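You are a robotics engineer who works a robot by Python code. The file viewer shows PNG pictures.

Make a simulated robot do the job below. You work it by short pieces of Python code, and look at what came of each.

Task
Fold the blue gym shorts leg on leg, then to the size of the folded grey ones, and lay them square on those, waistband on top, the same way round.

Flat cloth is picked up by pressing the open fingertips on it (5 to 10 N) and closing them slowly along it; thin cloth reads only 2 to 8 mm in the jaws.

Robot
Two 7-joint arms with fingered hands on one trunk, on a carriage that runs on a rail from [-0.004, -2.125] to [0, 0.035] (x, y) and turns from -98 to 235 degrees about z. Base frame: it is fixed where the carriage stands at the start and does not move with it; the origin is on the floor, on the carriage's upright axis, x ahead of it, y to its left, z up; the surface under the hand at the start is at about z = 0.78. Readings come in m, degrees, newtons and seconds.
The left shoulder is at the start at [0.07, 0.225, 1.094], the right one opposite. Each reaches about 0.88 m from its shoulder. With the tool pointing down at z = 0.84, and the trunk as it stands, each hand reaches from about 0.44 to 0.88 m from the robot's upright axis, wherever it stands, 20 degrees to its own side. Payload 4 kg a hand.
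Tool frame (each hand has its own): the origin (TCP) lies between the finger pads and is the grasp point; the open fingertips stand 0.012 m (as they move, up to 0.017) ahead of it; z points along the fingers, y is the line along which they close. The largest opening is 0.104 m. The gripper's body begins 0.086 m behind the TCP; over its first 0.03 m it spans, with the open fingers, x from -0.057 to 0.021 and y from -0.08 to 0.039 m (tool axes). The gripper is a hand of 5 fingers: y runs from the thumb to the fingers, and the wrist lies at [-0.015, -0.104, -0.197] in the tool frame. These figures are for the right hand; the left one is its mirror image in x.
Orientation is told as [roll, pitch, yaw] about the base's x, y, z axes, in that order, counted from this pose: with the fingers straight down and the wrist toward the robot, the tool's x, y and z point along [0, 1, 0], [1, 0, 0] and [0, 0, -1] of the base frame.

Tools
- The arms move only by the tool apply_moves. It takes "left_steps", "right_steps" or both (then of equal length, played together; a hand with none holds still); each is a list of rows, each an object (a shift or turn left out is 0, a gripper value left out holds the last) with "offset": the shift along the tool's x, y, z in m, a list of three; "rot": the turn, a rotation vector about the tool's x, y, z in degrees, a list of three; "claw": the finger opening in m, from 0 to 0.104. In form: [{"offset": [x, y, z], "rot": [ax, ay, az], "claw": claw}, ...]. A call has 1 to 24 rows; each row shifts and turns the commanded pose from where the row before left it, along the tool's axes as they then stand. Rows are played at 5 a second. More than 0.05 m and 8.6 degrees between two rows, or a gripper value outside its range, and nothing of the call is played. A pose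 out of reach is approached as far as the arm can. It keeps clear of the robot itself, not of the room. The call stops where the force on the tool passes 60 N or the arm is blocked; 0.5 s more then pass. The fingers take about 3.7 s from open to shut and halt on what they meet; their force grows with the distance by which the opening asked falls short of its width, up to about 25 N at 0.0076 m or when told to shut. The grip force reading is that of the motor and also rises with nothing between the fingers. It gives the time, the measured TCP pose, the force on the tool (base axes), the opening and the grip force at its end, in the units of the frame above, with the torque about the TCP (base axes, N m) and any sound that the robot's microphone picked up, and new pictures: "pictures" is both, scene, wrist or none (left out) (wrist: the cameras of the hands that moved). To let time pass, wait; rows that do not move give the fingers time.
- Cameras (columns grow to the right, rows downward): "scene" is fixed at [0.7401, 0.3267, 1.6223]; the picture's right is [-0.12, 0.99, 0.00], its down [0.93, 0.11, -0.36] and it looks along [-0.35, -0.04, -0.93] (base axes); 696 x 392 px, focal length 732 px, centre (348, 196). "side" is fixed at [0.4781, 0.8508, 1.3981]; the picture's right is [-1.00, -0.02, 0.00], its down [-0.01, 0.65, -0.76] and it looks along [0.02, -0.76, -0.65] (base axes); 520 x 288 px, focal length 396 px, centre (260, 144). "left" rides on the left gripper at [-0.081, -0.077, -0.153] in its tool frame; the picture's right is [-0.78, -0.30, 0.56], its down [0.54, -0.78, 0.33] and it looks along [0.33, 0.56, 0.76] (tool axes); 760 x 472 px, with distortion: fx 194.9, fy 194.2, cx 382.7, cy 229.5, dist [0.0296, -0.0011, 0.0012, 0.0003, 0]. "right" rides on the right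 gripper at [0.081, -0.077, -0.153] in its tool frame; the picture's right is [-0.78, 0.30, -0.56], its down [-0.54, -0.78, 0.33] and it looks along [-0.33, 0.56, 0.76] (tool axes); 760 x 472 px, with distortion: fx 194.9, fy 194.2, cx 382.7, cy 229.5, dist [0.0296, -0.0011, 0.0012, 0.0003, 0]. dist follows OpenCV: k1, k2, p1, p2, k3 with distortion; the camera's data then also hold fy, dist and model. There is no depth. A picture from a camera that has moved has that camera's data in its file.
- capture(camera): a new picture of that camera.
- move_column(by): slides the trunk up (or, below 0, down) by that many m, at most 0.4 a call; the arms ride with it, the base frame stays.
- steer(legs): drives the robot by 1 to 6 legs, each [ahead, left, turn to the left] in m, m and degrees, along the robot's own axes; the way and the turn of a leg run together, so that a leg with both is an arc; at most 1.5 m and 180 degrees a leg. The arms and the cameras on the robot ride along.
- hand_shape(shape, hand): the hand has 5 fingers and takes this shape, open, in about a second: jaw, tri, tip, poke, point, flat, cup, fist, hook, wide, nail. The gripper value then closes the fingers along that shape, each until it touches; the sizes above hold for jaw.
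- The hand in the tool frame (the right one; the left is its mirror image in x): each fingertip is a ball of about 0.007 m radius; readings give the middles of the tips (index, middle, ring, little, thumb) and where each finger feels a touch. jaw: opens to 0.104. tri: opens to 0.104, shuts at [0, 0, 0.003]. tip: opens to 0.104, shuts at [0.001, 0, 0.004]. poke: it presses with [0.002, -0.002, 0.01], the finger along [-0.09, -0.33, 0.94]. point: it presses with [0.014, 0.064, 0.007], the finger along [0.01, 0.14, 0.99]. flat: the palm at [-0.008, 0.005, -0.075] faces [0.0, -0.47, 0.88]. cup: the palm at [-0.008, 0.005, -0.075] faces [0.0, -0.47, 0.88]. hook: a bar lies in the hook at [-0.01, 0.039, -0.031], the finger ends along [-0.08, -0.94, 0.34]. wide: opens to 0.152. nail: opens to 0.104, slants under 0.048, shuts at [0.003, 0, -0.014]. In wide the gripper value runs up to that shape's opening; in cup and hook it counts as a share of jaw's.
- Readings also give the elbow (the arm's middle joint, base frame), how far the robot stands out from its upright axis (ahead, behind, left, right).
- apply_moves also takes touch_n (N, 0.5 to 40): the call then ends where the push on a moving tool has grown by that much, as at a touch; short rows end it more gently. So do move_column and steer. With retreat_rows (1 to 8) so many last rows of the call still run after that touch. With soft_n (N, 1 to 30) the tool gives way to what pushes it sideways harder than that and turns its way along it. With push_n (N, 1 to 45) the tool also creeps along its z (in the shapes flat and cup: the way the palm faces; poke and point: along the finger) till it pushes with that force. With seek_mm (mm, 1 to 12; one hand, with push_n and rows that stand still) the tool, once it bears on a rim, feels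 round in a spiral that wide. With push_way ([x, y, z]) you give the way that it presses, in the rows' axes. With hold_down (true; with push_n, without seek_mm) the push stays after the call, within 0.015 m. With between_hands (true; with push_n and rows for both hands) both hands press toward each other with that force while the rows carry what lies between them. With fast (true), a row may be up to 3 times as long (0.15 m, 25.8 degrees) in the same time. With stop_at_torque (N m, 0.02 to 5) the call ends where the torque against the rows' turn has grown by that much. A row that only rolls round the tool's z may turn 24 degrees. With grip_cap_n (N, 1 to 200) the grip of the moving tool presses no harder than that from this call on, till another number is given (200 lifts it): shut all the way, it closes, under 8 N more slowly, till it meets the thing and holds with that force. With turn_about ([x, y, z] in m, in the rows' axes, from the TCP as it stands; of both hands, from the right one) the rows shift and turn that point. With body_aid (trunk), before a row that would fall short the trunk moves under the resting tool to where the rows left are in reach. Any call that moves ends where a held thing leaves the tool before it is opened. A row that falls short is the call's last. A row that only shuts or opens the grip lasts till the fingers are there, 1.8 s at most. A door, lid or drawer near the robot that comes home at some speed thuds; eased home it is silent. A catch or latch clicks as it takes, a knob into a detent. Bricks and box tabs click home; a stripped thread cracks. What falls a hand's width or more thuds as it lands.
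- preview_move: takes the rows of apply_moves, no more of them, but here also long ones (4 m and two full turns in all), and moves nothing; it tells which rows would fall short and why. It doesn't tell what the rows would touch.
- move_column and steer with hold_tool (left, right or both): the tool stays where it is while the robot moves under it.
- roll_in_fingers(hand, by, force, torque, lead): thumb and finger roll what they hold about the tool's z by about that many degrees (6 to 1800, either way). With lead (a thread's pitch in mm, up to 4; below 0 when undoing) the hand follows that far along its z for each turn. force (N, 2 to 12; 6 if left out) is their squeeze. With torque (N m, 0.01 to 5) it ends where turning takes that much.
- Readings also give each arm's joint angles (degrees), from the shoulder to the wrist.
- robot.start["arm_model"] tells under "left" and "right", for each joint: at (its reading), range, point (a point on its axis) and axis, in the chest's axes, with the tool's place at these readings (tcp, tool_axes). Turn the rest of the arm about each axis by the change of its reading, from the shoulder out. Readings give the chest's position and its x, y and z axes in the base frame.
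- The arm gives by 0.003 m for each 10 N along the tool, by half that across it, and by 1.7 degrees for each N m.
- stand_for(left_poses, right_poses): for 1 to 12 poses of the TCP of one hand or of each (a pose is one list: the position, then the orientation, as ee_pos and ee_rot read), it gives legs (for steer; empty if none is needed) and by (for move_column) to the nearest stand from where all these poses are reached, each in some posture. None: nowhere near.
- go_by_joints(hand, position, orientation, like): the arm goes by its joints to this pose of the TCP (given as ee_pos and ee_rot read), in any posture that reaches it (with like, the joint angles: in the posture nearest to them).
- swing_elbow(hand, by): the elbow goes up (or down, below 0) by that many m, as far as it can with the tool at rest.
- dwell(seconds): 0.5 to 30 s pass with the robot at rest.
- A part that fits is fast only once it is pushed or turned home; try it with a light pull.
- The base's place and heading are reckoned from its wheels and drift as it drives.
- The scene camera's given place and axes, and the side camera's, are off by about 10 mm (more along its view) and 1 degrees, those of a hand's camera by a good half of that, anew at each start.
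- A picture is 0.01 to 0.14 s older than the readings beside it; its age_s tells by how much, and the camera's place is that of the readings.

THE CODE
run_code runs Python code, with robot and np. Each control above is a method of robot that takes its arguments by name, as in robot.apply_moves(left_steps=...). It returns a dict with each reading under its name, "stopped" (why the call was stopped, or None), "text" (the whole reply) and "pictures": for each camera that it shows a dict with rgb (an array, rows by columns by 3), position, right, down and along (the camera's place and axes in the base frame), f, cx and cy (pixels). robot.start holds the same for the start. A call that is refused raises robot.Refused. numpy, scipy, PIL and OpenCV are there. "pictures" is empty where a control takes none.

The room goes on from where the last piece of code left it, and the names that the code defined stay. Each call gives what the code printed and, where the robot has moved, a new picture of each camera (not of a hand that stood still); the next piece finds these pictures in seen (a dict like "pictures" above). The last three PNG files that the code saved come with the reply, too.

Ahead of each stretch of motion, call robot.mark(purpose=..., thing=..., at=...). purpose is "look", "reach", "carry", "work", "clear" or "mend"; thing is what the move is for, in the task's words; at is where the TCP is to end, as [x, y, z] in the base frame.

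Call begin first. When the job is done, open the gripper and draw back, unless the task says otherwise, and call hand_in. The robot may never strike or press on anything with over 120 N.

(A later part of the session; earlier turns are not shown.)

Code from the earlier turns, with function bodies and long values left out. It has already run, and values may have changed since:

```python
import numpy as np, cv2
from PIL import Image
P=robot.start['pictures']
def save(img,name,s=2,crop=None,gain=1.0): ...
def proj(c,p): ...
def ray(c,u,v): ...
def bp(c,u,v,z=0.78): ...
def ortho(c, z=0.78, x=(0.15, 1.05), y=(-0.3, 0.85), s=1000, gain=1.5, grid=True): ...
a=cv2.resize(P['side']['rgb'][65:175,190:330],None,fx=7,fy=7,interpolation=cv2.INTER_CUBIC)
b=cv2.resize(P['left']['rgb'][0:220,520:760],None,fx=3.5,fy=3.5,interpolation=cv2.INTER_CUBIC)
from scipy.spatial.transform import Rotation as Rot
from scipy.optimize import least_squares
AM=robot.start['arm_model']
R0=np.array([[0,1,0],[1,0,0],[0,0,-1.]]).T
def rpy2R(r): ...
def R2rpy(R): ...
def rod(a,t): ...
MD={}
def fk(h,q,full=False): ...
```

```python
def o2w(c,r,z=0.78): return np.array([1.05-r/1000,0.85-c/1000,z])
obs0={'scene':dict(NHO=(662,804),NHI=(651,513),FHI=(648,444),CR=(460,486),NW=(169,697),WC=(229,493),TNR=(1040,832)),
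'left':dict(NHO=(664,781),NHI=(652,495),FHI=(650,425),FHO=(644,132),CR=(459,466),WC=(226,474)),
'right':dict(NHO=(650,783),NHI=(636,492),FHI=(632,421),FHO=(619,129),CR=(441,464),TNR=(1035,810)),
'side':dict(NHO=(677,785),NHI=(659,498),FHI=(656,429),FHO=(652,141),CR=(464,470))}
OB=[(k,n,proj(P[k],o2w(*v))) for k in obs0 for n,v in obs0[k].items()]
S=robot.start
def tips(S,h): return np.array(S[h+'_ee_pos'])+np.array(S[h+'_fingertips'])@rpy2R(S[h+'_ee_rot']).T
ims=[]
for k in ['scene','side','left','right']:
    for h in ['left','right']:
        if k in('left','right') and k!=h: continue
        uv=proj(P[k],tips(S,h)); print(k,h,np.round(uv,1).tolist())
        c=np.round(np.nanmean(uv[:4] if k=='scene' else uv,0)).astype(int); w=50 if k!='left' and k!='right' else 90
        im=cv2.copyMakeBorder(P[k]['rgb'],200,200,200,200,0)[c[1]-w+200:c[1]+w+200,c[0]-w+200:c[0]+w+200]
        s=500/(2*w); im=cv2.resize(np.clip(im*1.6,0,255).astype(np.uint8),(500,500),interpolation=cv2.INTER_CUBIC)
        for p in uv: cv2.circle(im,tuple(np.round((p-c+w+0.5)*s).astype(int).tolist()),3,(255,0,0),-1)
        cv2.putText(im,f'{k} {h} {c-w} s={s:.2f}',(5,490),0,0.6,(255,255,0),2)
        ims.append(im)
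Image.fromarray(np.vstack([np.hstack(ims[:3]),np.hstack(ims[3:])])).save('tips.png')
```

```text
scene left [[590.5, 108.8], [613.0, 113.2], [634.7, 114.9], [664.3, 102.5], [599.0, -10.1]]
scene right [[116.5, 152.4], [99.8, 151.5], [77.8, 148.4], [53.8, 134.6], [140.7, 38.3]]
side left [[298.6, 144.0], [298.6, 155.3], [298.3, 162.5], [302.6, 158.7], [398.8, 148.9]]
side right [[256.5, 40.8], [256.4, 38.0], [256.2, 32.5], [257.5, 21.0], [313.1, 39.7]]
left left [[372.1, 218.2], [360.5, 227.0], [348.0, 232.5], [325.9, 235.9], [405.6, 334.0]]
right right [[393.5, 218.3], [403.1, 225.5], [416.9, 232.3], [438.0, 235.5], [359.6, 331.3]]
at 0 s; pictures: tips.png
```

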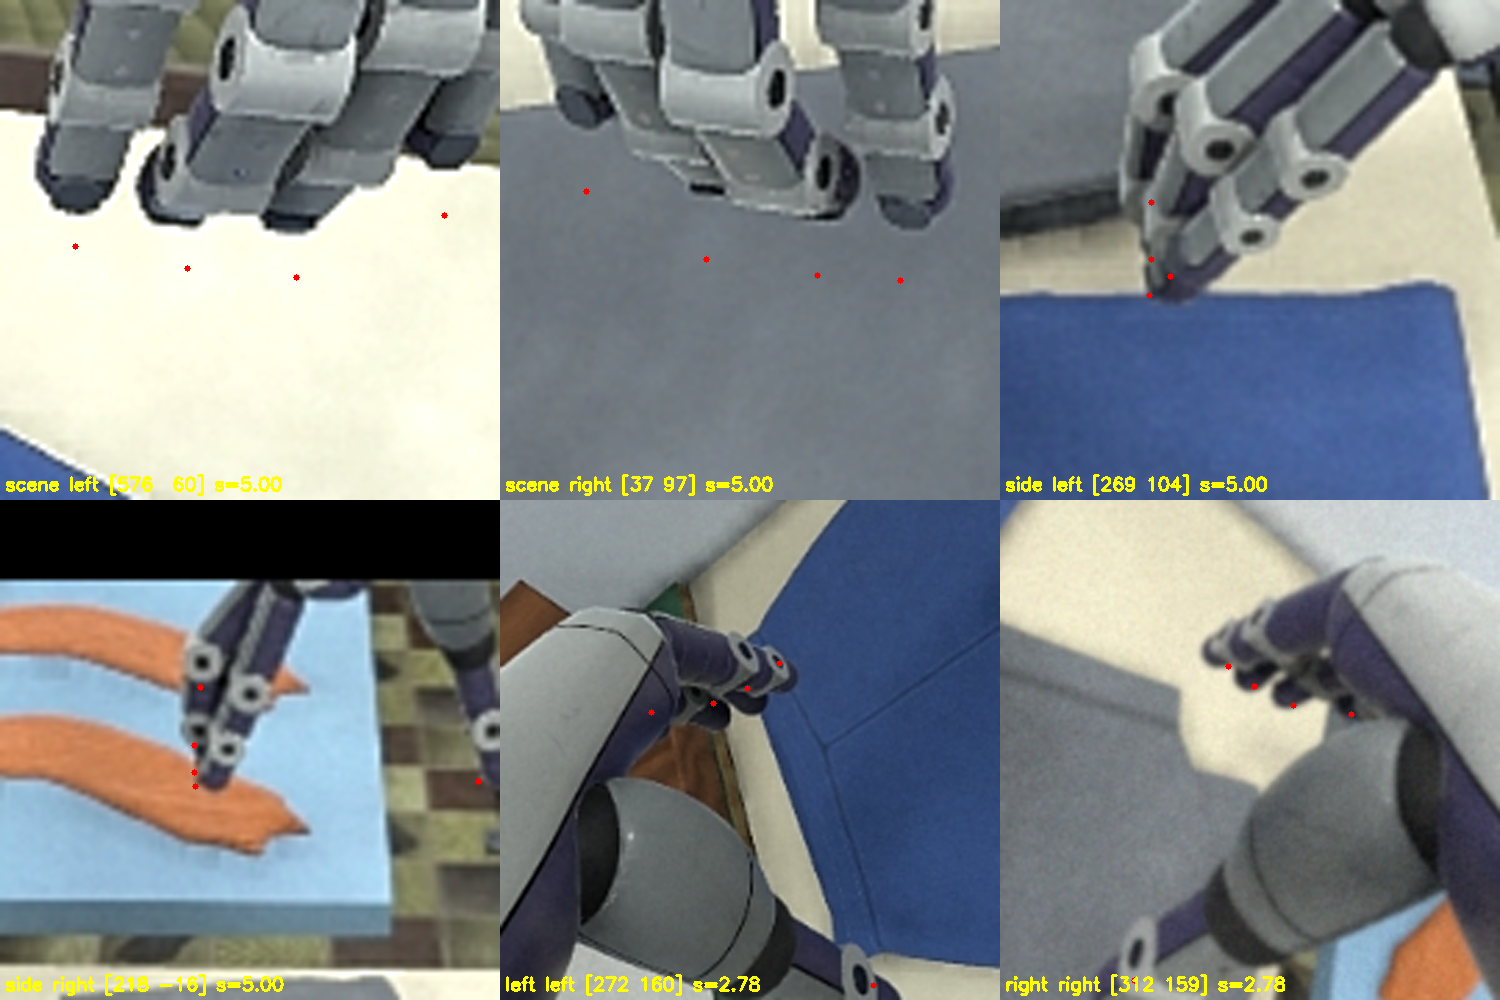

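```python
TL,TR=tips(S,'left'),tips(S,'right')
def px(o,p,s): return np.array(o)+np.array(p)/s-0.5
KN=[('scene',TL[0],px((576,60),(77,176),5)),('scene',TL[3],px((576,60),(442,135),5)),
    ('scene',TR[0],px((37,97),(412,198),5)),('scene',TR[3],px((37,97),(85,103),5)),
    ('side',TL[3],px((269,104),(175,278),5)),('side',TL[4],np.array([404.5,145.])),('side',TR[0],px((218,-16),(211,276),5)),('side',TR[4],np.array([318.,38.])),
    ('left',TL[0],px((272,160),(283,178),2.78)),('right',TR[0],px((312,159),(217,153),2.78))]
def adj(c,d):
    # d: rotation vec (cam axes, rad), shift (cam axes)
    B=np.stack([c['right'],c['down'],c['along']],1)
    B2=B@Rot.from_rotvec(d[:3]).as_matrix()
    c=dict(c); c['position']=c['position']+B@d[3:6]; c['right'],c['down'],c['along']=B2.T; return c
cams=['scene','side','left','right']; names=sorted({n for _,n,_ in OB})
x0=np.concatenate([np.zeros(24),[0.78]]+[np.mean([o2w(*obs0[k][n])[:2] for k in obs0 if n in obs0[k]],0) for n in names])
def res(x):
    C={k:adj(P[k],x[6*i:6*i+6]) for i,k in enumerate(cams)}; r=[]
    for k,n,uv in OB:
        i=names.index(n); p=np.r_[x[25+2*i:27+2*i],x[24]+(0 if n[0]=='T' else 0.003)]
        r+=list((proj(C[k],p)-uv)/0.8)
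    for k,p,uv in KN: r+=list((proj(C[k],p)-uv)/2.0)
    for i,k in enumerate(cams):
        f=1 if i<2 else 0.6
        r+=list(x[6*i:6*i+3]/(np.radians(0.8)*f))+list(x[6*i+3:6*i+6]/(np.array([.008,.008,.015])*f))
    r.append((x[24]-0.78)/0.01)
    return np.array(r)
sol=least_squares(res,x0); x=sol.x
print(sol.cost,x[24]); CAL={k:x[6*i:6*i+6] for i,k in enumerate(cams)}
for k in cams: print(k,np.degrees(CAL[k][:3]).round(2),CAL[k][3:].round(4))
for i,n in enumerate(names): print(n,x[25+2*i:27+2*i].round(4))
C0={k:adj(P[k],CAL[k]) for k in cams}
def tri(obs):
    A=np.zeros((3,3));b=np.zeros(3)
    for c,(u,v) in obs:
        d=ray(c,u,v); M=np.eye(3)-np.outer(d,d); A+=M;b+=M@c['position']
    p=np.linalg.solve(A,b); return p,[np.round(proj(c,p)-uv,1).tolist() for c,uv in obs]
g1=lambda p:px((0,80),p,5); gs=lambda p:px((190,65),p,7); gl=lambda p:px((520,0),(p[0]-980,p[1]),3.5)
print('waist L top',tri([(C0['scene'],g1((1210,1125))),(C0['side'],gs((197,630))),(C0['left'],gl((1068,485)))]))
print('waist L low',tri([(C0['scene'],g1((1223,1190))),(C0['side'],gs((163,665))),(C0['left'],gl((1047,493)))]))
print('waist R top',tri([(C0['scene'],g1((372,1232))),(C0['side'],gs((123,297))),(C0['left'],gl((1373,186)))]))
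print('fold R',tri([(C0['scene'],g1((33,220))),(C0['side'],gs((735,102)))]))
print('fold L low',tri([(C0['scene'],g1((1158,165))),(C0['left'],gl((1720,714)))]))
print('fold L top',tri([(C0['scene'],g1((1100,100))),(C0['right'],proj(P['right'],o2w(733,712)))]))
for k in ['left','scene']: Image.fromarray(ortho(C0[k],x[24]+0.003)).save('o_%s.png'%k)
```

```text
16.27849285761911 0.7847138841577855
scene [-1.14 -0.23 -0.23] [ 0.0028  0.0014 -0.0019]
side [-0.32 -0.51  0.12] [ 0.0011 -0.0013  0.0038]
left [-0.23 -0.01 -0.01] [-0.0016 -0.0054  0.0046]
right [-0.07  0.15  0.37] [0.0042 0.0039 0.0105]
CR [0.5844 0.3917]
FHI [0.6259 0.2058]
FHO [0.9083 0.2137]
NHI [0.5577 0.2029]
NHO [0.2757 0.1909]
NW [0.3758 0.6763]
TNR [ 0.2468 -0.1815]
WC [0.5759 0.6199]
waist L top (array([0.59364355, 0.18693628, 0.79987685]), [[0.2, 0.6], [0.3, -0.1], [0.0, 0.0]])
waist L low (array([0.60548813, 0.19003853, 0.78696313]), [[0.0, 0.4], [0.2, -0.0], [-0.1, 0.0]])
waist R top (array([0.64194592, 0.00662381, 0.80436556]), [[1.0, 0.6], [-0.4, -0.5], [0.9, 0.5]])
fold R (array([ 0.40663422, -0.14475381,  0.79712976]), [[0.1, 1.0], [0.4, -0.2]])
fold L low (array([0.35471184, 0.13123773, 0.79353282]), [[1.2, 1.2], [3.4, -0.4]])
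fold L top (array([0.34476827, 0.11431306, 0.80860044]), [[-1.0, 0.1], [-1.0, 0.1]])
at 0 s; pictures: o_left.png, o_scene.png
```

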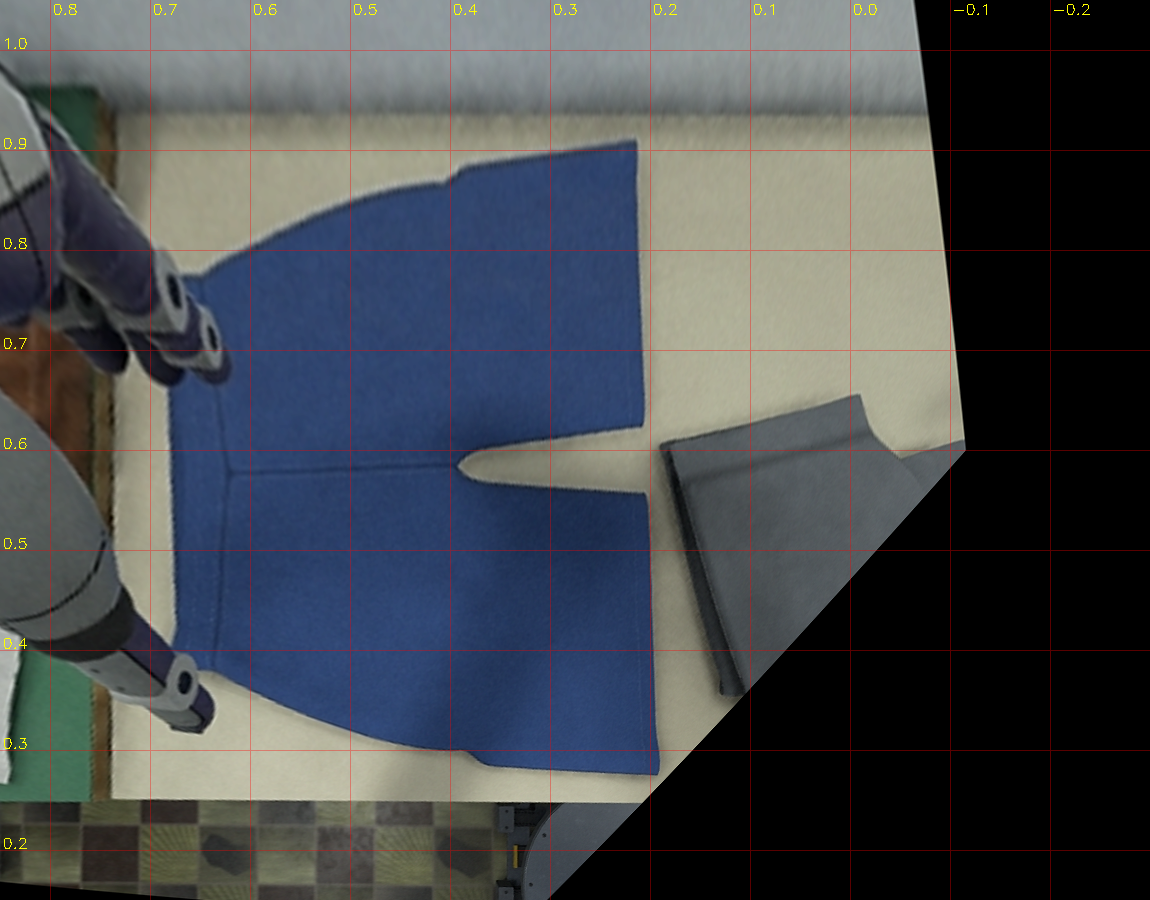

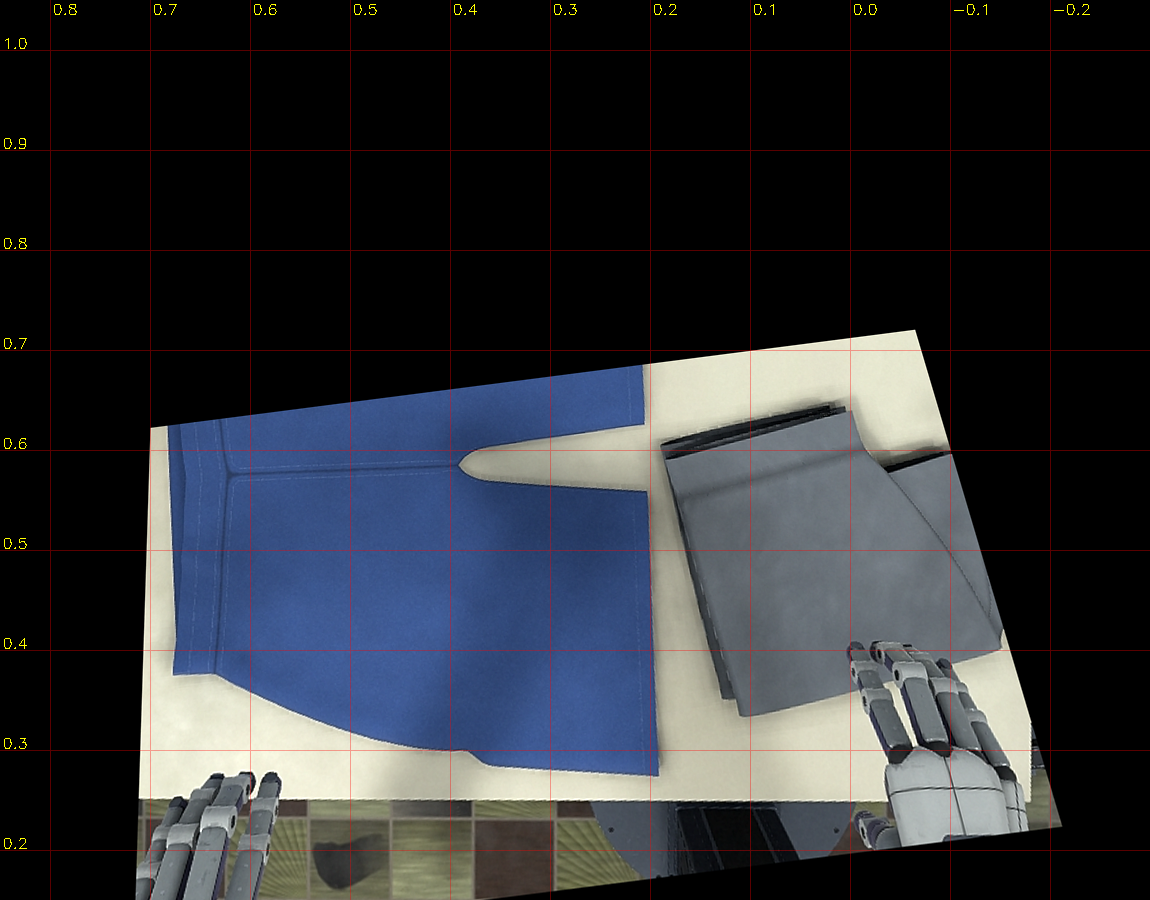

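```python
ST=robot.start
def cur(h,S=None):
    S=S or ST; return np.array(S[h+'_ee_pos'],float),rpy2R(S[h+'_ee_rot'])
def rows_from(p,R,poses,claws=None):
    rows=[]
    for i,(p2,R2) in enumerate(poses):
        r=dict(offset=[float(v) for v in R.T@(np.array(p2)-p)],rot=[float(v) for v in Rot.from_matrix(R.T@R2).as_rotvec(degrees=True)])
        if claws is not None and claws[i] is not None: r['claw']=float(claws[i])
        rows.append(r); p,R=np.array(p2),R2
    return rows
def Rz(a): return Rot.from_euler('z',a,degrees=True).as_matrix()
def emu(stand,pose):
    yb,psi,zc=stand; p,R=pose
    pc=Rz(psi).T@(np.array(p)-np.array([0,yb,zc])); Rc=Rz(psi).T@R
    B=np.array(ST['chest axes']).T
    return np.array(ST['chest position'])+B@pc, B@Rc
def pv(stand,L=None,Rr=None):
    kw={}
    if L: kw['left_steps']=rows_from(*cur('left'),[emu(stand,q) for q in L])
    if Rr: kw['right_steps']=rows_from(*cur('right'),[emu(stand,q) for q in Rr])
    return robot.preview_move(**kw)
def po(x,y,z,r=0,p=0,yw=0): return (np.array([x,y,z],float),rpy2R([r,p,yw]))
print(rpy2R([0,20,0])[:,2],rpy2R([20,0,0])[:,2])
L=[po(.415,.645,.9),po(.415,.645,.795),po(.285,.645,.89),po(.42,.65,.94),po(.575,.66,.8)]
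Rr=[po(.33,.24,.9),po(.318,.24,.795),po(.22,.24,.96),po(.43,.24,1.03),po(.70,.26,.8)]
for st in [(0.035,20,1.094),(0.035,30,1.094),(0.035,25,1.2),(0.0,30,1.15)]:
    r=pv(st,L,Rr); print(st,r['text']); print()
print(r.keys())
```

```text
[-0.34202014  0.         -0.93969262] [ 0.          0.34202014 -0.93969262]
(0.035, 20, 1.094) right hand would fall short: row 3 (row 3: the arm would meet the robot's body; short by 0.016 m and 0.0 degrees; another posture of the arm reaches the last pose; with body_aid the robot looks for a place from which the rows are in reach)
left fingertips at the last pose, as now bent (base frame): [[0.806, 0.365, 0.797], [0.813, 0.381, 0.796], [0.82, 0.396, 0.8], [0.822, 0.411, 0.819], [0.698, 0.411, 0.798]]
right fingertips at the last pose, as now bent (base frame): [[0.791, -0.042, 0.797], [0.786, -0.058, 0.796], [0.781, -0.074, 0.8], [0.774, -0.088, 0.819], [0.679, -0.008, 0.798]]

(0.035, 30, 1.094) left hand would fall short: row 5 (row 5: joint 1, 2 at its end (1 is at the shoulder); short by 0.129 m and 0.0 degrees; no clear posture reaches the last pose from here; it does with the tool turned by [8.0, -29.0, 0.0] degrees about the base axes; with body_aid the robot looks for a place from which the rows are in reach)
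left fingertips at the last pose, as now bent (base frame): [[0.857, 0.219, 0.797], [0.867, 0.234, 0.796], [0.876, 0.248, 0.8], [0.881, 0.262, 0.819], [0.759, 0.283, 0.798]]
right fingertips at the last pose, as now bent (base frame): [[0.772, -0.179, 0.797], [0.764, -0.194, 0.796], [0.756, -0.209, 0.8], [0.747, -0.221, 0.819], [0.668, -0.126, 0.798]]

(0.035, 25, 1.2) left hand would fall short: row 5 (row 5: the arm is stretched; short by 0.02 m and 0.0 degrees; the last pose is in reach with the trunk moved by -0.1 m; with body_aid the robot looks for a place from which the rows are in reach)
left fingertips at the last pose, as now bent (base frame): [[0.835, 0.294, 0.691], [0.843, 0.308, 0.69], [0.851, 0.323, 0.694], [0.855, 0.338, 0.713], [0.731, 0.348, 0.692]]
right fingertips at the last pose, as now bent (base frame): [[0.785, -0.111, 0.691], [0.778, -0.127, 0.69], [0.771, -0.142, 0.694], [0.763, -0.155, 0.713], [0.676, -0.067, 0.692]]

(0.0, 30, 1.15) left hand would fall short: row 5 (row 5: the arm is stretched; short by 0.059 m and 0.0 degrees; no clear posture reaches the last pose from here; with body_aid the robot looks for a place from which the rows are in reach)
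left fingertips at the last pose, as now bent (base frame): [[0.875, 0.25, 0.741], [0.884, 0.264, 0.74], [0.894, 0.278, 0.744], [0.898, 0.293, 0.763], [0.777, 0.314, 0.742]]
right fingertips at the last pose, as now bent (base frame): [[0.789, -0.149, 0.741], [0.782, -0.164, 0.74], [0.773, -0.179, 0.744], [0.764, -0.191, 0.763], [0.685, -0.095, 0.742]]

dict_keys(['stopped', 'text', 'left hand would fall short', 'left fingertips at the last pose, as now bent (base frame)', 'right fingertips at the last pose, as now bent (base frame)', 'pictures'])
at 0 s; pictures: scene, side
```

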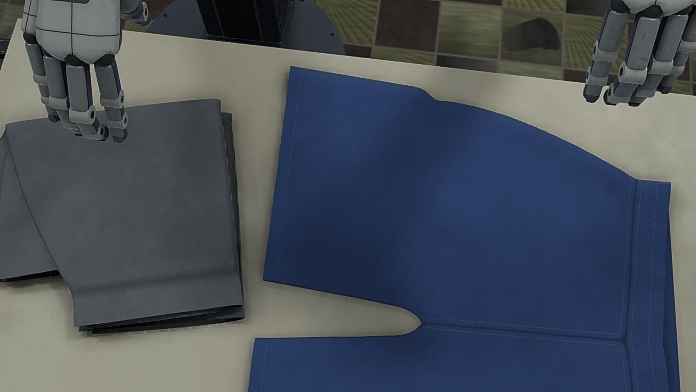

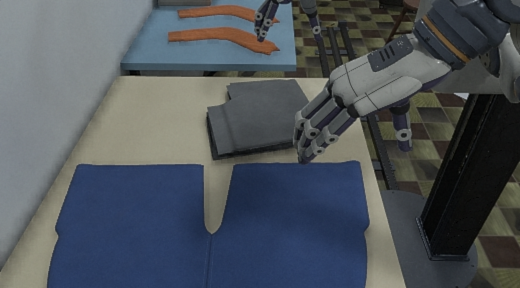

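```python
def short(r): 
    return ' | '.join(l for l in r['text'].split('\n') if 'fingertips' not in l)[:420]
def chest(stand,pose):
    yb,psi,zc=stand; p,R=pose
    return Rz(psi).T@(np.array(p)-np.array([0,yb,zc])),Rz(psi).T@R
def ik(h,pc,Rc,q0,wq=0.002):
    m=MD[h]
    def f(q):
        p,R=fk(h,q); return np.r_[(p-pc)*10,Rot.from_matrix(R@Rc.T).as_rotvec(),wq*np.radians(q-q0)]
    s=least_squares(f,np.clip(q0,m['rng'][:,0]+1.1,m['rng'][:,1]-1.1),bounds=(m['rng'][:,0]+1,m['rng'][:,1]-1))
    p,R,pts,_=fk(h,s.x,True); return s.x,np.linalg.norm(p-pc),pts[3]
L=[po(.415,.645,.9),po(.415,.645,.795),po(.285,.645,.89),po(.42,.65,.94),po(.575,.66,.8,15)]
Rr=[po(.33,.24,.9),po(.318,.24,.795),po(.22,.24,.96,0,10,0),po(.43,.24,1.03),po(.70,.26,.8)]
for st in [(0.035,20,1.094),(0.035,25,1.094),(0.035,20,1.15),(0.035,25,1.15),(0.0,20,1.12)]:
    print(st,short(pv(st,L,Rr)))
st=(0.035,25,1.094)
for q0 in [MD['left']['q0'],np.array([60,50,-30,90,60,-70,0.]),np.array([90,40,-70,90,100,-80,30.])]:
    q=q0
    for P_ in L:
        q,e,el=ik('left',*chest(st,P_),q); print(q.round(0),round(e,4),el.round(2))
    print()
q=MD['right']['q0']
for P_ in Rr:
    q,e,el=ik('right',*chest(st,P_),q); print(q.round(0),round(e,4),el.round(2))
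```

```text
(0.035, 20, 1.094) every row is in reach
(0.035, 25, 1.094) left hand would fall short: row 5 (row 5: joint 1, 2 at its end (1 is at the shoulder); short by 0.08 m and 6.0 degrees; another posture of the arm reaches the last pose; with body_aid the robot looks for a place from which the rows are in reach)
(0.035, 20, 1.15) every row is in reach
(0.035, 25, 1.15) every row is in reach
(0.0, 20, 1.12) every row is in reach
[-65. 120.  54.  83. 111. -41. -11.] 0.0 [0.24 0.51 0.07]
[-65. 131.  28.  80. 142. -19. -32.] 0.0 [0.29 0.48 0.08]
[-21. 121.  -5. 102. 140. -24. -34.] 0.0 [0.15 0.52 0.15]
[-44. 136.  18.  81. 152. -31. -33.] 0.0 [0.26 0.46 0.17]
[-65. 146.  22.  77. 163.   5. -49.] 0.0628 [0.34 0.41 0.1 ]

[ 53.  53. -32.  83.  70. -77. -10.] 0.0 [ 0.25  0.49 -0.11]
[ 43.  51. -33.  80.  68. -65. -14.] 0.0 [ 0.23  0.48 -0.15]
[ 33.  82. -29. 102.  90. -60. -10.] 0.0 [ 0.12  0.56 -0.04]
[ 63.  55. -39.  81.  75. -77. -10.] 0.0 [ 0.26  0.49 -0.08]
[ 67.  29. -53.  46.  55. -54. -19.] 0.0 [ 0.36  0.37 -0.11]

[ 79.  63. -73.  83.  88. -59.  -7.] 0.0 [ 0.24  0.52 -0.03]
[ 69.  62. -76.  80.  87. -47.  -9.] 0.0 [ 0.24  0.52 -0.06]
[ 72.  85. -72. 102.  95. -54. -10.] 0.0 [ 0.12  0.56 -0.01]
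[ 83.  62. -73.  81.  90. -64.  -8.] 0.0 [ 0.25  0.52 -0.01]
[ 77.  32. -82.  46.  74. -45. -13.] 0.0 [ 0.36  0.39 -0.06]

[  99.    2.  -96.  119. -108.  110.  -41.] 0.0 [ 0.41 -0.22  0.05]
[  90.   -2. -108.  116. -120.  104.  -35.] 0.0 [ 0.41 -0.19 -0.01]
[102.  -8. -81. 118. -90. 114. -31.] 0.0 [ 0.4  -0.16  0.07]
[ 110.   14.  -86.  108. -103.  109.  -66.] 0.0 [ 0.39 -0.29  0.11]
[  87.   12. -104.   61. -123.   69.  -95.] 0.0 [ 0.41 -0.28 -0.02]
at 0 s; pictures: scene, side
```

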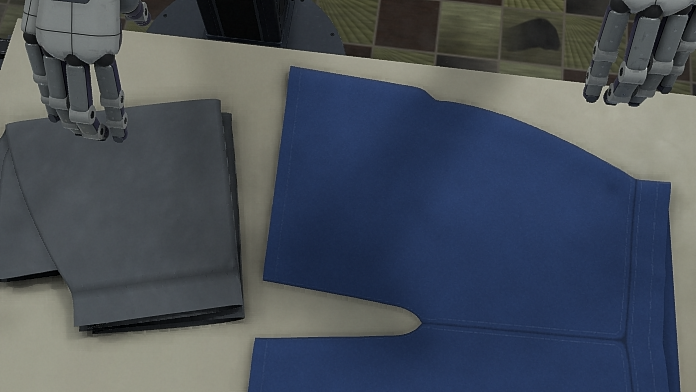

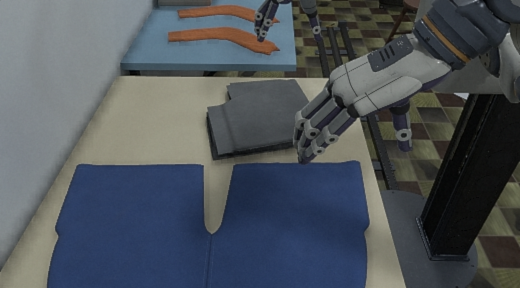

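```python
for st in [(0.035,22,1.094),(0.035,22,1.14),(0.035,26,1.14)]:
    for R1 in [po(.22,.24,.93,0,10,0),po(.19,.24,.93,0,15,0),po(.17,.25,.93,0,20,10)]:
        Rr=[po(.33,.24,.9),po(.318,.24,.795),R1,po(.40,.24,1.03),po(.68,.26,.8,0,15,0)]
        print(st,R1[0],short(pv(st,None,Rr))[:200])
print('step2')
for st in [(0.035,45,1.094),(0.035,50,1.14),(0.035,55,1.094)]:
    print(st,short(pv(st,[po(.43,.42,.9,0,0,60),po(.43,.42,.795,0,0,90),po(.43,.42,1.08,0,0,90)],[po(.66,.42,.9,0,0,60),po(.66,.42,.795,0,0,90),po(.66,.42,1.08,0,0,90)])))
print('final')
for st in [(0.035,5,1.14),(-0.1,14,1.14),(-0.1,14,1.094),(-0.1,14,1.22)]:
    print(st,short(pv(st,[po(.58,.15,1.08,0,0,14),po(.365,.09,.82,0,0,14),po(.365,.09,.82,0,-20,14)],[po(.63,-.07,1.08,0,0,14),po(.42,-.125,.82,0,0,14),po(.42,-.125,.82,0,-20,14)])))
st=(0.035,22,1.14)
qa=MD['left']['q0']; qb,_,_=ik('left',*chest(st,po(.415,.645,.90)),np.array([60,50,-30,90,60,-70,0.]))
print(qb.round(1))
for s in np.linspace(0,1,7):
    p,R,pts,_=fk('left',qa+(qb-qa)*s,True); print((Rz(22)@p+[0,.035,1.14]).round(3),R2rpy(Rz(22)@R).round(0),(Rz(22)@pts[3]+[0,.035,1.14]).round(2))
```

```text
(0.035, 22, 1.094) [0.22 0.24 0.93] every row is in reach
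(0.035, 22, 1.094) [0.19 0.24 0.93] every row is in reach
(0.035, 22, 1.094) [0.17 0.25 0.93] every row is in reach
(0.035, 22, 1.14) [0.22 0.24 0.93] every row is in reach
(0.035, 22, 1.14) [0.19 0.24 0.93] every row is in reach
(0.035, 22, 1.14) [0.17 0.25 0.93] every row is in reach
(0.035, 26, 1.14) [0.22 0.24 0.93] every row is in reach
(0.035, 26, 1.14) [0.19 0.24 0.93] every row is in reach
(0.035, 26, 1.14) [0.17 0.25 0.93] every row is in reach
step2
(0.035, 45, 1.094) left hand would fall short: row 1, 2, 3 (row 1: joint 1, 2 at its end (1 is at the shoulder); short by 0.145 m and 4.0 degrees; another posture of the arm reaches the last pose; with body_aid the robot looks for a place from which the rows are in reach) | right hand would fall short: row 2, 3 (row 2: joint 7 at its end (1 is at the shoulder); short by 0.071 m and 20.0 degrees; another posture of the arm reaches the l
(0.035, 50, 1.14) left hand would fall short: row 1, 2, 3 (row 1: joint 1, 2 at its end (1 is at the shoulder); short by 0.195 m and 3.0 degrees; the last pose is in reach with the trunk moved by -0.05 m; with body_aid the robot looks for a place from which the rows are in reach) | right hand would fall short: row 2, 3 (row 2: joint 7 at its end (1 is at the shoulder); short by 0.065 m and 18.0 degrees; another posture of the arm reac
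(0.035, 55, 1.094) left hand would fall short: row 1, 2, 3 (row 1: joint 1, 2 at its end (1 is at the shoulder); short by 0.223 m and 1.0 degrees; the last pose is in reach with the trunk moved by 0.35 m; with body_aid the robot looks for a place from which the rows are in reach) | right hand would fall short: row 2, 3 (row 2: joint 7 at its end (1 is at the shoulder); short by 0.058 m and 17.0 degrees; another posture of the arm reach
final
(0.035, 5, 1.14) left hand would fall short: row 1, 2, 3 (row 1: joint 1, 2 at its end (1 is at the shoulder); short by 0.041 m and 1.0 degrees; another posture of the arm reaches the last pose; with body_aid the robot looks for a place from which the rows are in reach) | right hand would fall short: row 3 (row 3: joint 4, 5 at its end (1 is at the shoulder); short by 0.0 m and 15.0 degrees; another posture of the arm reaches the las
(-0.1, 14, 1.14) left hand would fall short: row 1, 2, 3 (row 1: joint 1, 2 at its end (1 is at the shoulder); short by 0.01 m and 0.0 degrees; another posture of the arm reaches the last pose; with body_aid the robot looks for a place from which the rows are in reach) | right hand would fall short: row 3 (row 3: joint 3, 4, 5 at its end (1 is at the shoulder); short by 0.001 m and 6.0 degrees; another posture of the arm reaches the 
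(-0.1, 14, 1.094) left hand would fall short: row 1, 2, 3 (row 1: joint 1, 2 at its end (1 is at the shoulder); short by 0.016 m and 0.0 degrees; the last pose is in reach with the trunk moved by 0.05 m; with body_aid the robot looks for a place from which the rows are in reach) | right hand would fall short: row 3 (row 3: joint 4 at its end (1 is at the shoulder); short by 0.002 m and 15.0 degrees; the last pose is in reach with the 
(-0.1, 14, 1.22) left hand would fall short: row 1, 2, 3 (row 1: joint 1, 2 at its end (1 is at the shoulder); short by 0.013 m and 0.0 degrees; another posture of the arm reaches the last pose; with body_aid the robot looks for a place from which the rows are in reach) | right hand would fall short: row 3 (row 3: joint 3, 5 at its end (1 is at the shoulder); short by 0.002 m and 16.0 degrees; another posture of the arm reaches the l
[ 44.5  57.9 -29.8  85.3  71.8 -69.6 -10.7]
[0.168 0.637 1.14 ] [ 0. -0. 22.] [-0.15  0.58  1.1 ]
[0.19  0.663 1.099] [-4. -0. 21.] [-0.14  0.58  1.08]
[0.222 0.679 1.054] [-7. -0. 20.] [-0.13  0.58  1.05]
[0.264 0.684 1.007] [-8. -1. 17.] [-0.1   0.58  1.03]
[0.312 0.677 0.964] [-8. -1. 12.] [-0.07  0.58  1.02]
[0.364 0.663 0.928] [-5. -1.  6.] [-0.03  0.59  1.01]
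[0.415 0.645 0.9  ] [0. 0. 0.] [0.01 0.59 1.02]
at 0 s; pictures: scene, side
```

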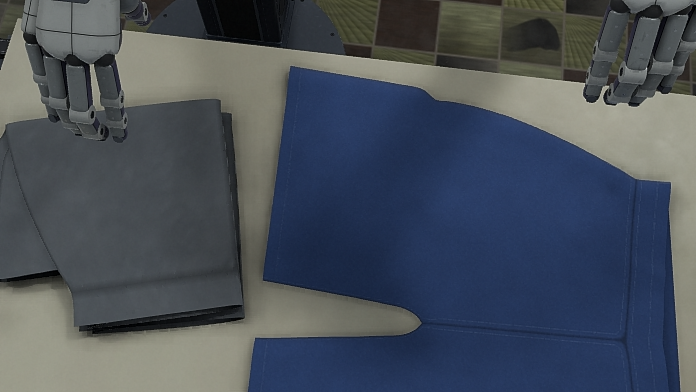

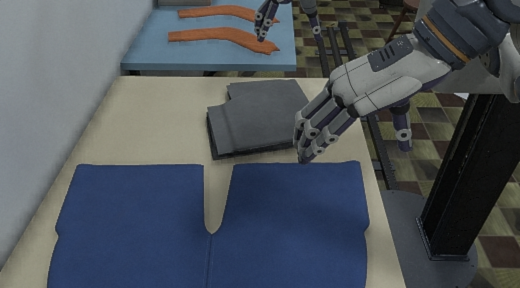

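```python
for st in [(0.035,45,1.094),(0.035,55,1.094),(0.035,60,1.094),(0.035,55,1.15)]:
    for yw in (90,75):
        out=[]
        for q0 in [np.array([87,12,-104,61,-123,69,-150.]),np.array([50,30,-30,61,-150,69,-150.])]:
            q,e,el=ik('right',*chest(st,po(.66,.42,.795,0,0,yw)),q0); out.append((q.round(0).tolist(),round(e,3),el.round(2).tolist()))
        print(st,yw,out)
    print('  L',ik('left',*chest(st,po(.43,.42,.795,0,0,90)),qb))
```

```text
(0.035, 45, 1.094) 90 [([97.0, 31.0, -124.0, 69.0, -90.0, 23.0, -171.0], np.float64(0.006), [0.37, -0.39, 0.02]), ([97.0, 31.0, -124.0, 69.0, -90.0, 23.0, -171.0], np.float64(0.006), [0.37, -0.39, 0.02])]
(0.035, 45, 1.094) 75 [([89.0, 32.0, -109.0, 64.0, -90.0, 34.0, -171.0], np.float64(0.002), [0.37, -0.39, -0.01]), ([89.0, 32.0, -109.0, 64.0, -90.0, 34.0, -171.0], np.float64(0.002), [0.37, -0.39, -0.01])]
  L (array([  63.04489348,   -0.99919456,  -72.19456845,   77.70659087,
         23.21231834, -114.        ,  105.57033447]), np.float64(5.420448244655762e-07), array([ 0.37552836,  0.20002177, -0.14849849]))
(0.035, 55, 1.094) 90 [([102.0, 46.0, -129.0, 78.0, -90.0, 22.0, -171.0], np.float64(0.004), [0.31, -0.46, 0.04]), ([102.0, 46.0, -129.0, 78.0, -90.0, 22.0, -171.0], np.float64(0.004), [0.31, -0.46, 0.04])]
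(0.035, 55, 1.094) 75 [([91.0, 48.0, -111.0, 73.0, -90.0, 34.0, -171.0], np.float64(0.001), [0.31, -0.47, -0.0]), ([91.0, 48.0, -111.0, 73.0, -90.0, 34.0, -171.0], np.float64(0.001), [0.31, -0.47, -0.0])]
  L (array([  55.92783716,  -17.38053538,  -62.84737793,   65.75556965,
          4.63194408, -110.00278019,   91.2369075 ]), np.float64(2.5752985709802735e-07), array([ 0.339513  ,  0.10643283, -0.1712533 ]))
(0.035, 60, 1.094) 90 [([106.0, 53.0, -134.0, 82.0, -90.0, 21.0, -171.0], np.float64(0.004), [0.28, -0.49, 0.04]), ([106.0, 53.0, -134.0, 82.0, -90.0, 21.0, -171.0], np.float64(0.004), [0.28, -0.49, 0.04])]
(0.035, 60, 1.094) 75 [([93.0, 57.0, -113.0, 77.0, -90.0, 34.0, -171.0], np.float64(0.0), [0.27, -0.5, 0.0]), ([93.0, 57.0, -113.0, 77.0, -90.0, 34.0, -171.0], np.float64(0.0), [0.27, -0.5, 0.0])]
  L (array([  61.1172636 ,  -21.99999099,  -70.59721745,   59.23879414,
         13.48399137, -105.54188263,   94.5858021 ]), np.float64(4.938635050762191e-07), array([ 0.34307947,  0.08012159, -0.14304235]))
(0.035, 55, 1.15) 90 [([96.0, 43.0, -132.0, 74.0, -90.0, 15.0, -171.0], np.float64(0.004), [0.33, -0.45, 0.01]), ([96.0, 43.0, -132.0, 74.0, -90.0, 15.0, -171.0], np.float64(0.004), [0.33, -0.45, 0.01])]
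(0.035, 55, 1.15) 75 [([86.0, 46.0, -114.0, 69.0, -90.0, 27.0, -171.0], np.float64(0.001), [0.32, -0.46, -0.02]), ([86.0, 46.0, -114.0, 69.0, -90.0, 27.0, -171.0], np.float64(0.001), [0.32, -0.46, -0.02])]
  L (array([  51.51694217,  -17.41212015,  -64.74884493,   61.18169302,
          2.04876694, -103.48228465,   93.15453767]), np.float64(2.847915945520634e-07), array([ 0.32505369,  0.10597748, -0.19184477]))
at 0 s; pictures: none, as the robot has not moved
```

```python
def upd(r,show=True):
    global ST
    ST={**ST,**{k:v for k,v in r.items() if k not in('pictures',)}}
    if show:
        print('t',r.get('t'),'stopped',r.get('stopped'),'base',r.get('robot x, y, heading'),'chest',r.get('chest position'))
        for h in('left','right'):
            if h+'_ee_pos' in r: print(h,r[h+'_ee_pos'],r[h+'_ee_rot'],'F',r.get(h+'_force'),'w',r.get(h+'_gripper_width'),'g',r.get(h+'_grasp_force'),'q',r.get(h+'_joint angles'))
        known=('stopped','text','t','pictures','robot x, y, heading','chest position','chest axes','stands out','trunk travel left (down, up)')
        for k,v in r.items():
            if k not in known and not any(k==h+'_'+s for h in('left','right') for s in('ee_pos','ee_rot','force','torque','gripper_width','grasp_force','shape','fingertips','joint angles','elbow')): print('  ',k,':',v)
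    return r
robot.mark(purpose='reach',thing='near leg of the blue gym shorts',at=[0.318,0.24,0.795])
r=upd(robot.steer(legs=[[0.0,0.035,0.0],[0.0,0.0,21.6]]))
print(r['text'])
```

```text
t 2.4 stopped None base [-0.0012, 0.0346, 21.4] chest [-0.0001, 0.0353, 1.0943]
left [0.1724, 0.6359, 1.0945] [0.1, -0.1, 21.4] F [-0.1, 0.0, -0.1] w 0.1037 g 0.1 q [-20.7, 80.8, 67.6, 111.8, 88.9, -100.7, 13.3]
right [0.3798, 0.279, 1.0376] [0.0, 0.0, 21.5] F [0.1, 0.0, 0.0] w 0.1037 g 0.0 q [110.1, 6.5, -83.1, 107.1, -104.8, 99.5, -81.6]
t: 2.4
left_ee_pos: [0.1724, 0.6359, 1.0945]
left_ee_rot: [0.1, -0.1, 21.4]
left_force: [-0.1, 0.0, -0.1]
left_torque: [0.0, -0.01, 0.0]
left_gripper_width: 0.1037
left_grasp_force: 0.1
left_shape: jaw
left_fingertips: [[-0.0068, 0.0579, 0.0023], [0.0118, 0.0588, 0.0039], [0.028, 0.0602, 0.0003], [0.0437, 0.0578, -0.0197], [-0.0003, -0.0597, 0.002]]
left_joint angles: [-20.7, 80.8, 67.6, 111.8, 88.9, -100.7, 13.3]
left_elbow: [-0.147, 0.583, 1.058]
right_ee_pos: [0.3798, 0.279, 1.0376]
right_ee_rot: [0.0, 0.0, 21.5]
right_force: [0.1, 0.0, 0.0]
right_torque: [0.01, 0.02, 0.01]
right_gripper_width: 0.1037
right_grasp_force: 0.0
right_shape: jaw
right_fingertips: [[0.005, 0.058, 0.0029], [-0.0102, 0.0586, 0.0039], [-0.0286, 0.0595, 0.0002], [-0.0435, 0.0572, -0.0189], [0.0004, -0.0586, 0.0014]]
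right_joint angles: [110.1, 6.5, -83.1, 107.1, -104.8, 99.5, -81.6]
right_elbow: [0.451, -0.049, 1.213]
trunk travel left (down, up): [-0.589, 0.351]
robot x, y, heading: [-0.0012, 0.0346, 21.4]
stands out: [0.52, 1.0, 0.62, 2.26]
chest position: [-0.0001, 0.0353, 1.0943]
chest axes: [[0.93, 0.3676, 0.0001], [-0.3676, 0.93, -0.0004], [-0.0003, 0.0003, 1.0]]
at 2 s; pictures: scene, right, left, side
```

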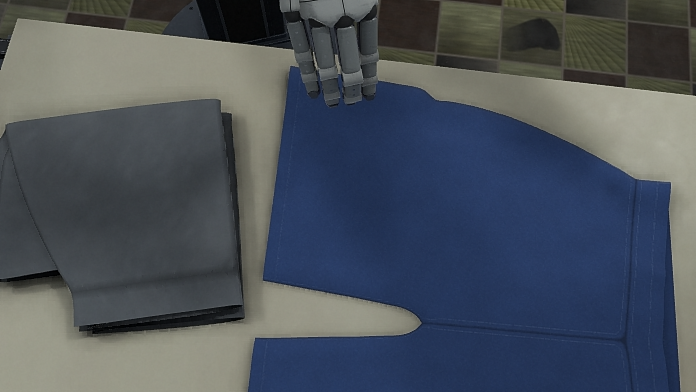

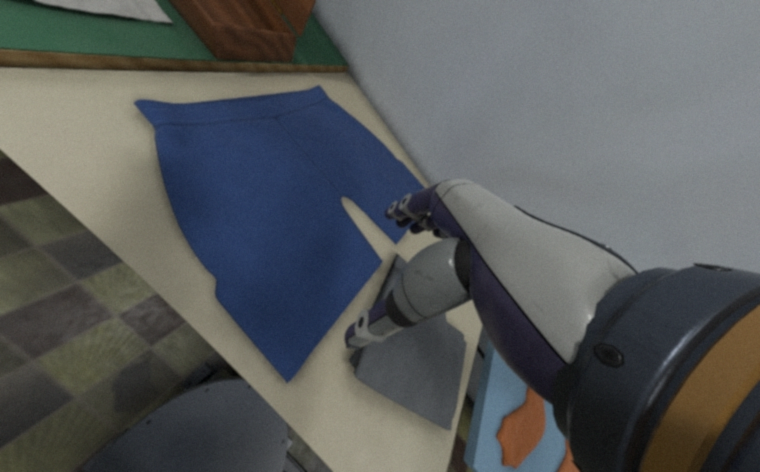

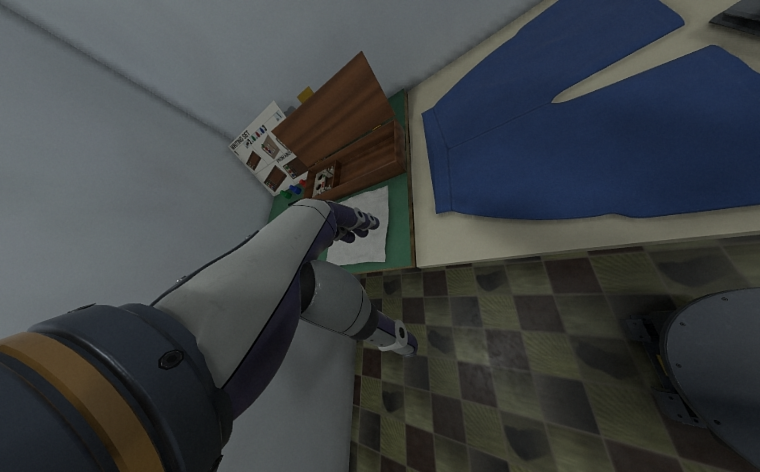

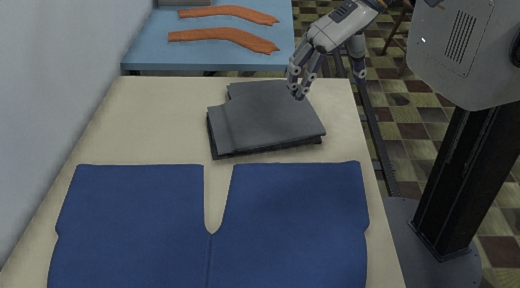

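```python
REF={k:dict(v) for k,v in seen.items()}; REFS=dict(ST)
def cam(k,src=None): return adj((src or seen)[k],CAL[k])
st=(0.035,21.5,1.094)
qb,e,_=ik('left',*chest(st,po(.412,.645,.875)),np.array([55,52,-35,85,72,-72,-10.])); print(qb.round(1),e)
robot.mark(purpose='reach',thing='near waistband corner of the blue gym shorts',at=[0.412,0.645,0.795])
r=upd(robot.go_by_joints(hand='left',position=[0.412,0.645,0.875],orientation=[0,0,0],like=[float(v) for v in qb]))
save(REF['side']['rgb'],'g2.png',8,(190,65,345,175),gain=1.8)
```

```text
[ 47.6  61.2 -32.8  86.6  74.8 -69.7  -9.2] 4.7923740239762816e-08
t 5.8 stopped None base [-0.0011, 0.0346, 21.4] chest [0.0001, 0.035, 1.0936]
left [0.4119, 0.6447, 0.8751] [0.0, 0.2, 0.1] F [-0.2, 0.0, 0.1] w 0.1037 g 0.0 q [47.3, 60.6, -31.9, 86.6, 74.1, -70.5, -9.1]
right [0.38, 0.2789, 1.0374] [0.0, 0.0, 21.5] F [0.0, -0.1, 0.1] w 0.1037 g 0.1 q [110.1, 6.5, -83.1, 107.1, -104.7, 99.5, -81.7]
at 6 s; pictures: scene, left, side, g2.png
```

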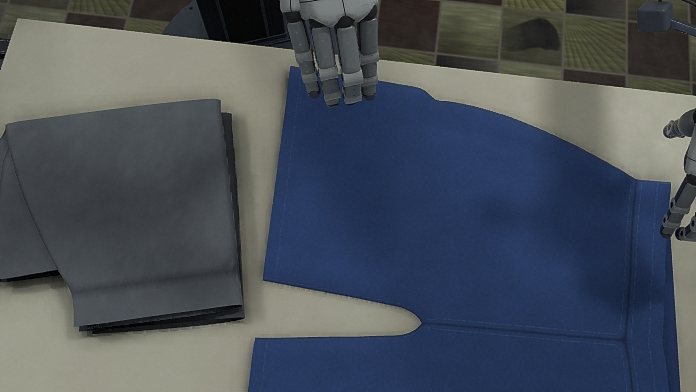

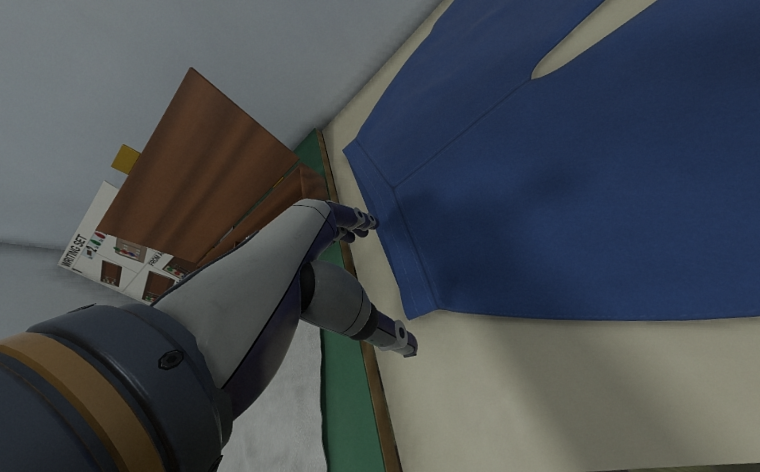

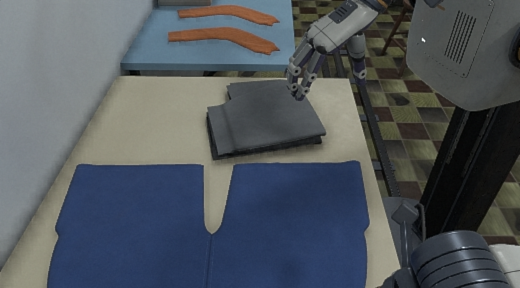

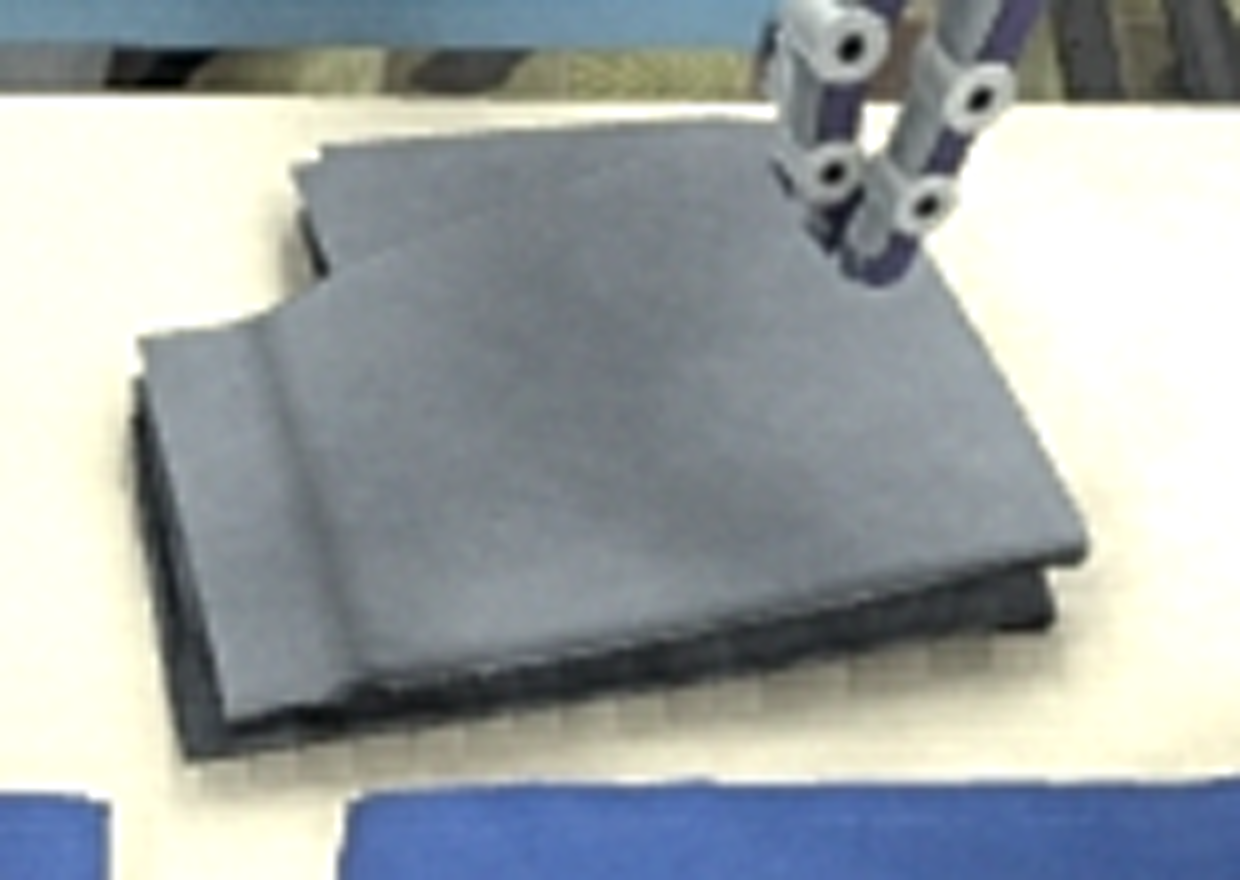

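```python
ZT=0.7847
a=ortho(cam('left'),ZT+0.003,x=(0.25,0.85),y=(0.35,0.8),s=1500,gain=2)
b=ortho(cam('right',REF),ZT+0.003,x=(0.2,0.95),y=(0.1,0.8),s=1200,gain=1.6)
Image.fromarray(np.hstack([a,b])).save('a.png')
save(seen['left']['rgb'],'b.png',5,(320,120,520,370),gain=2.5)
```

```text
at 6 s; pictures: a.png, b.png
```

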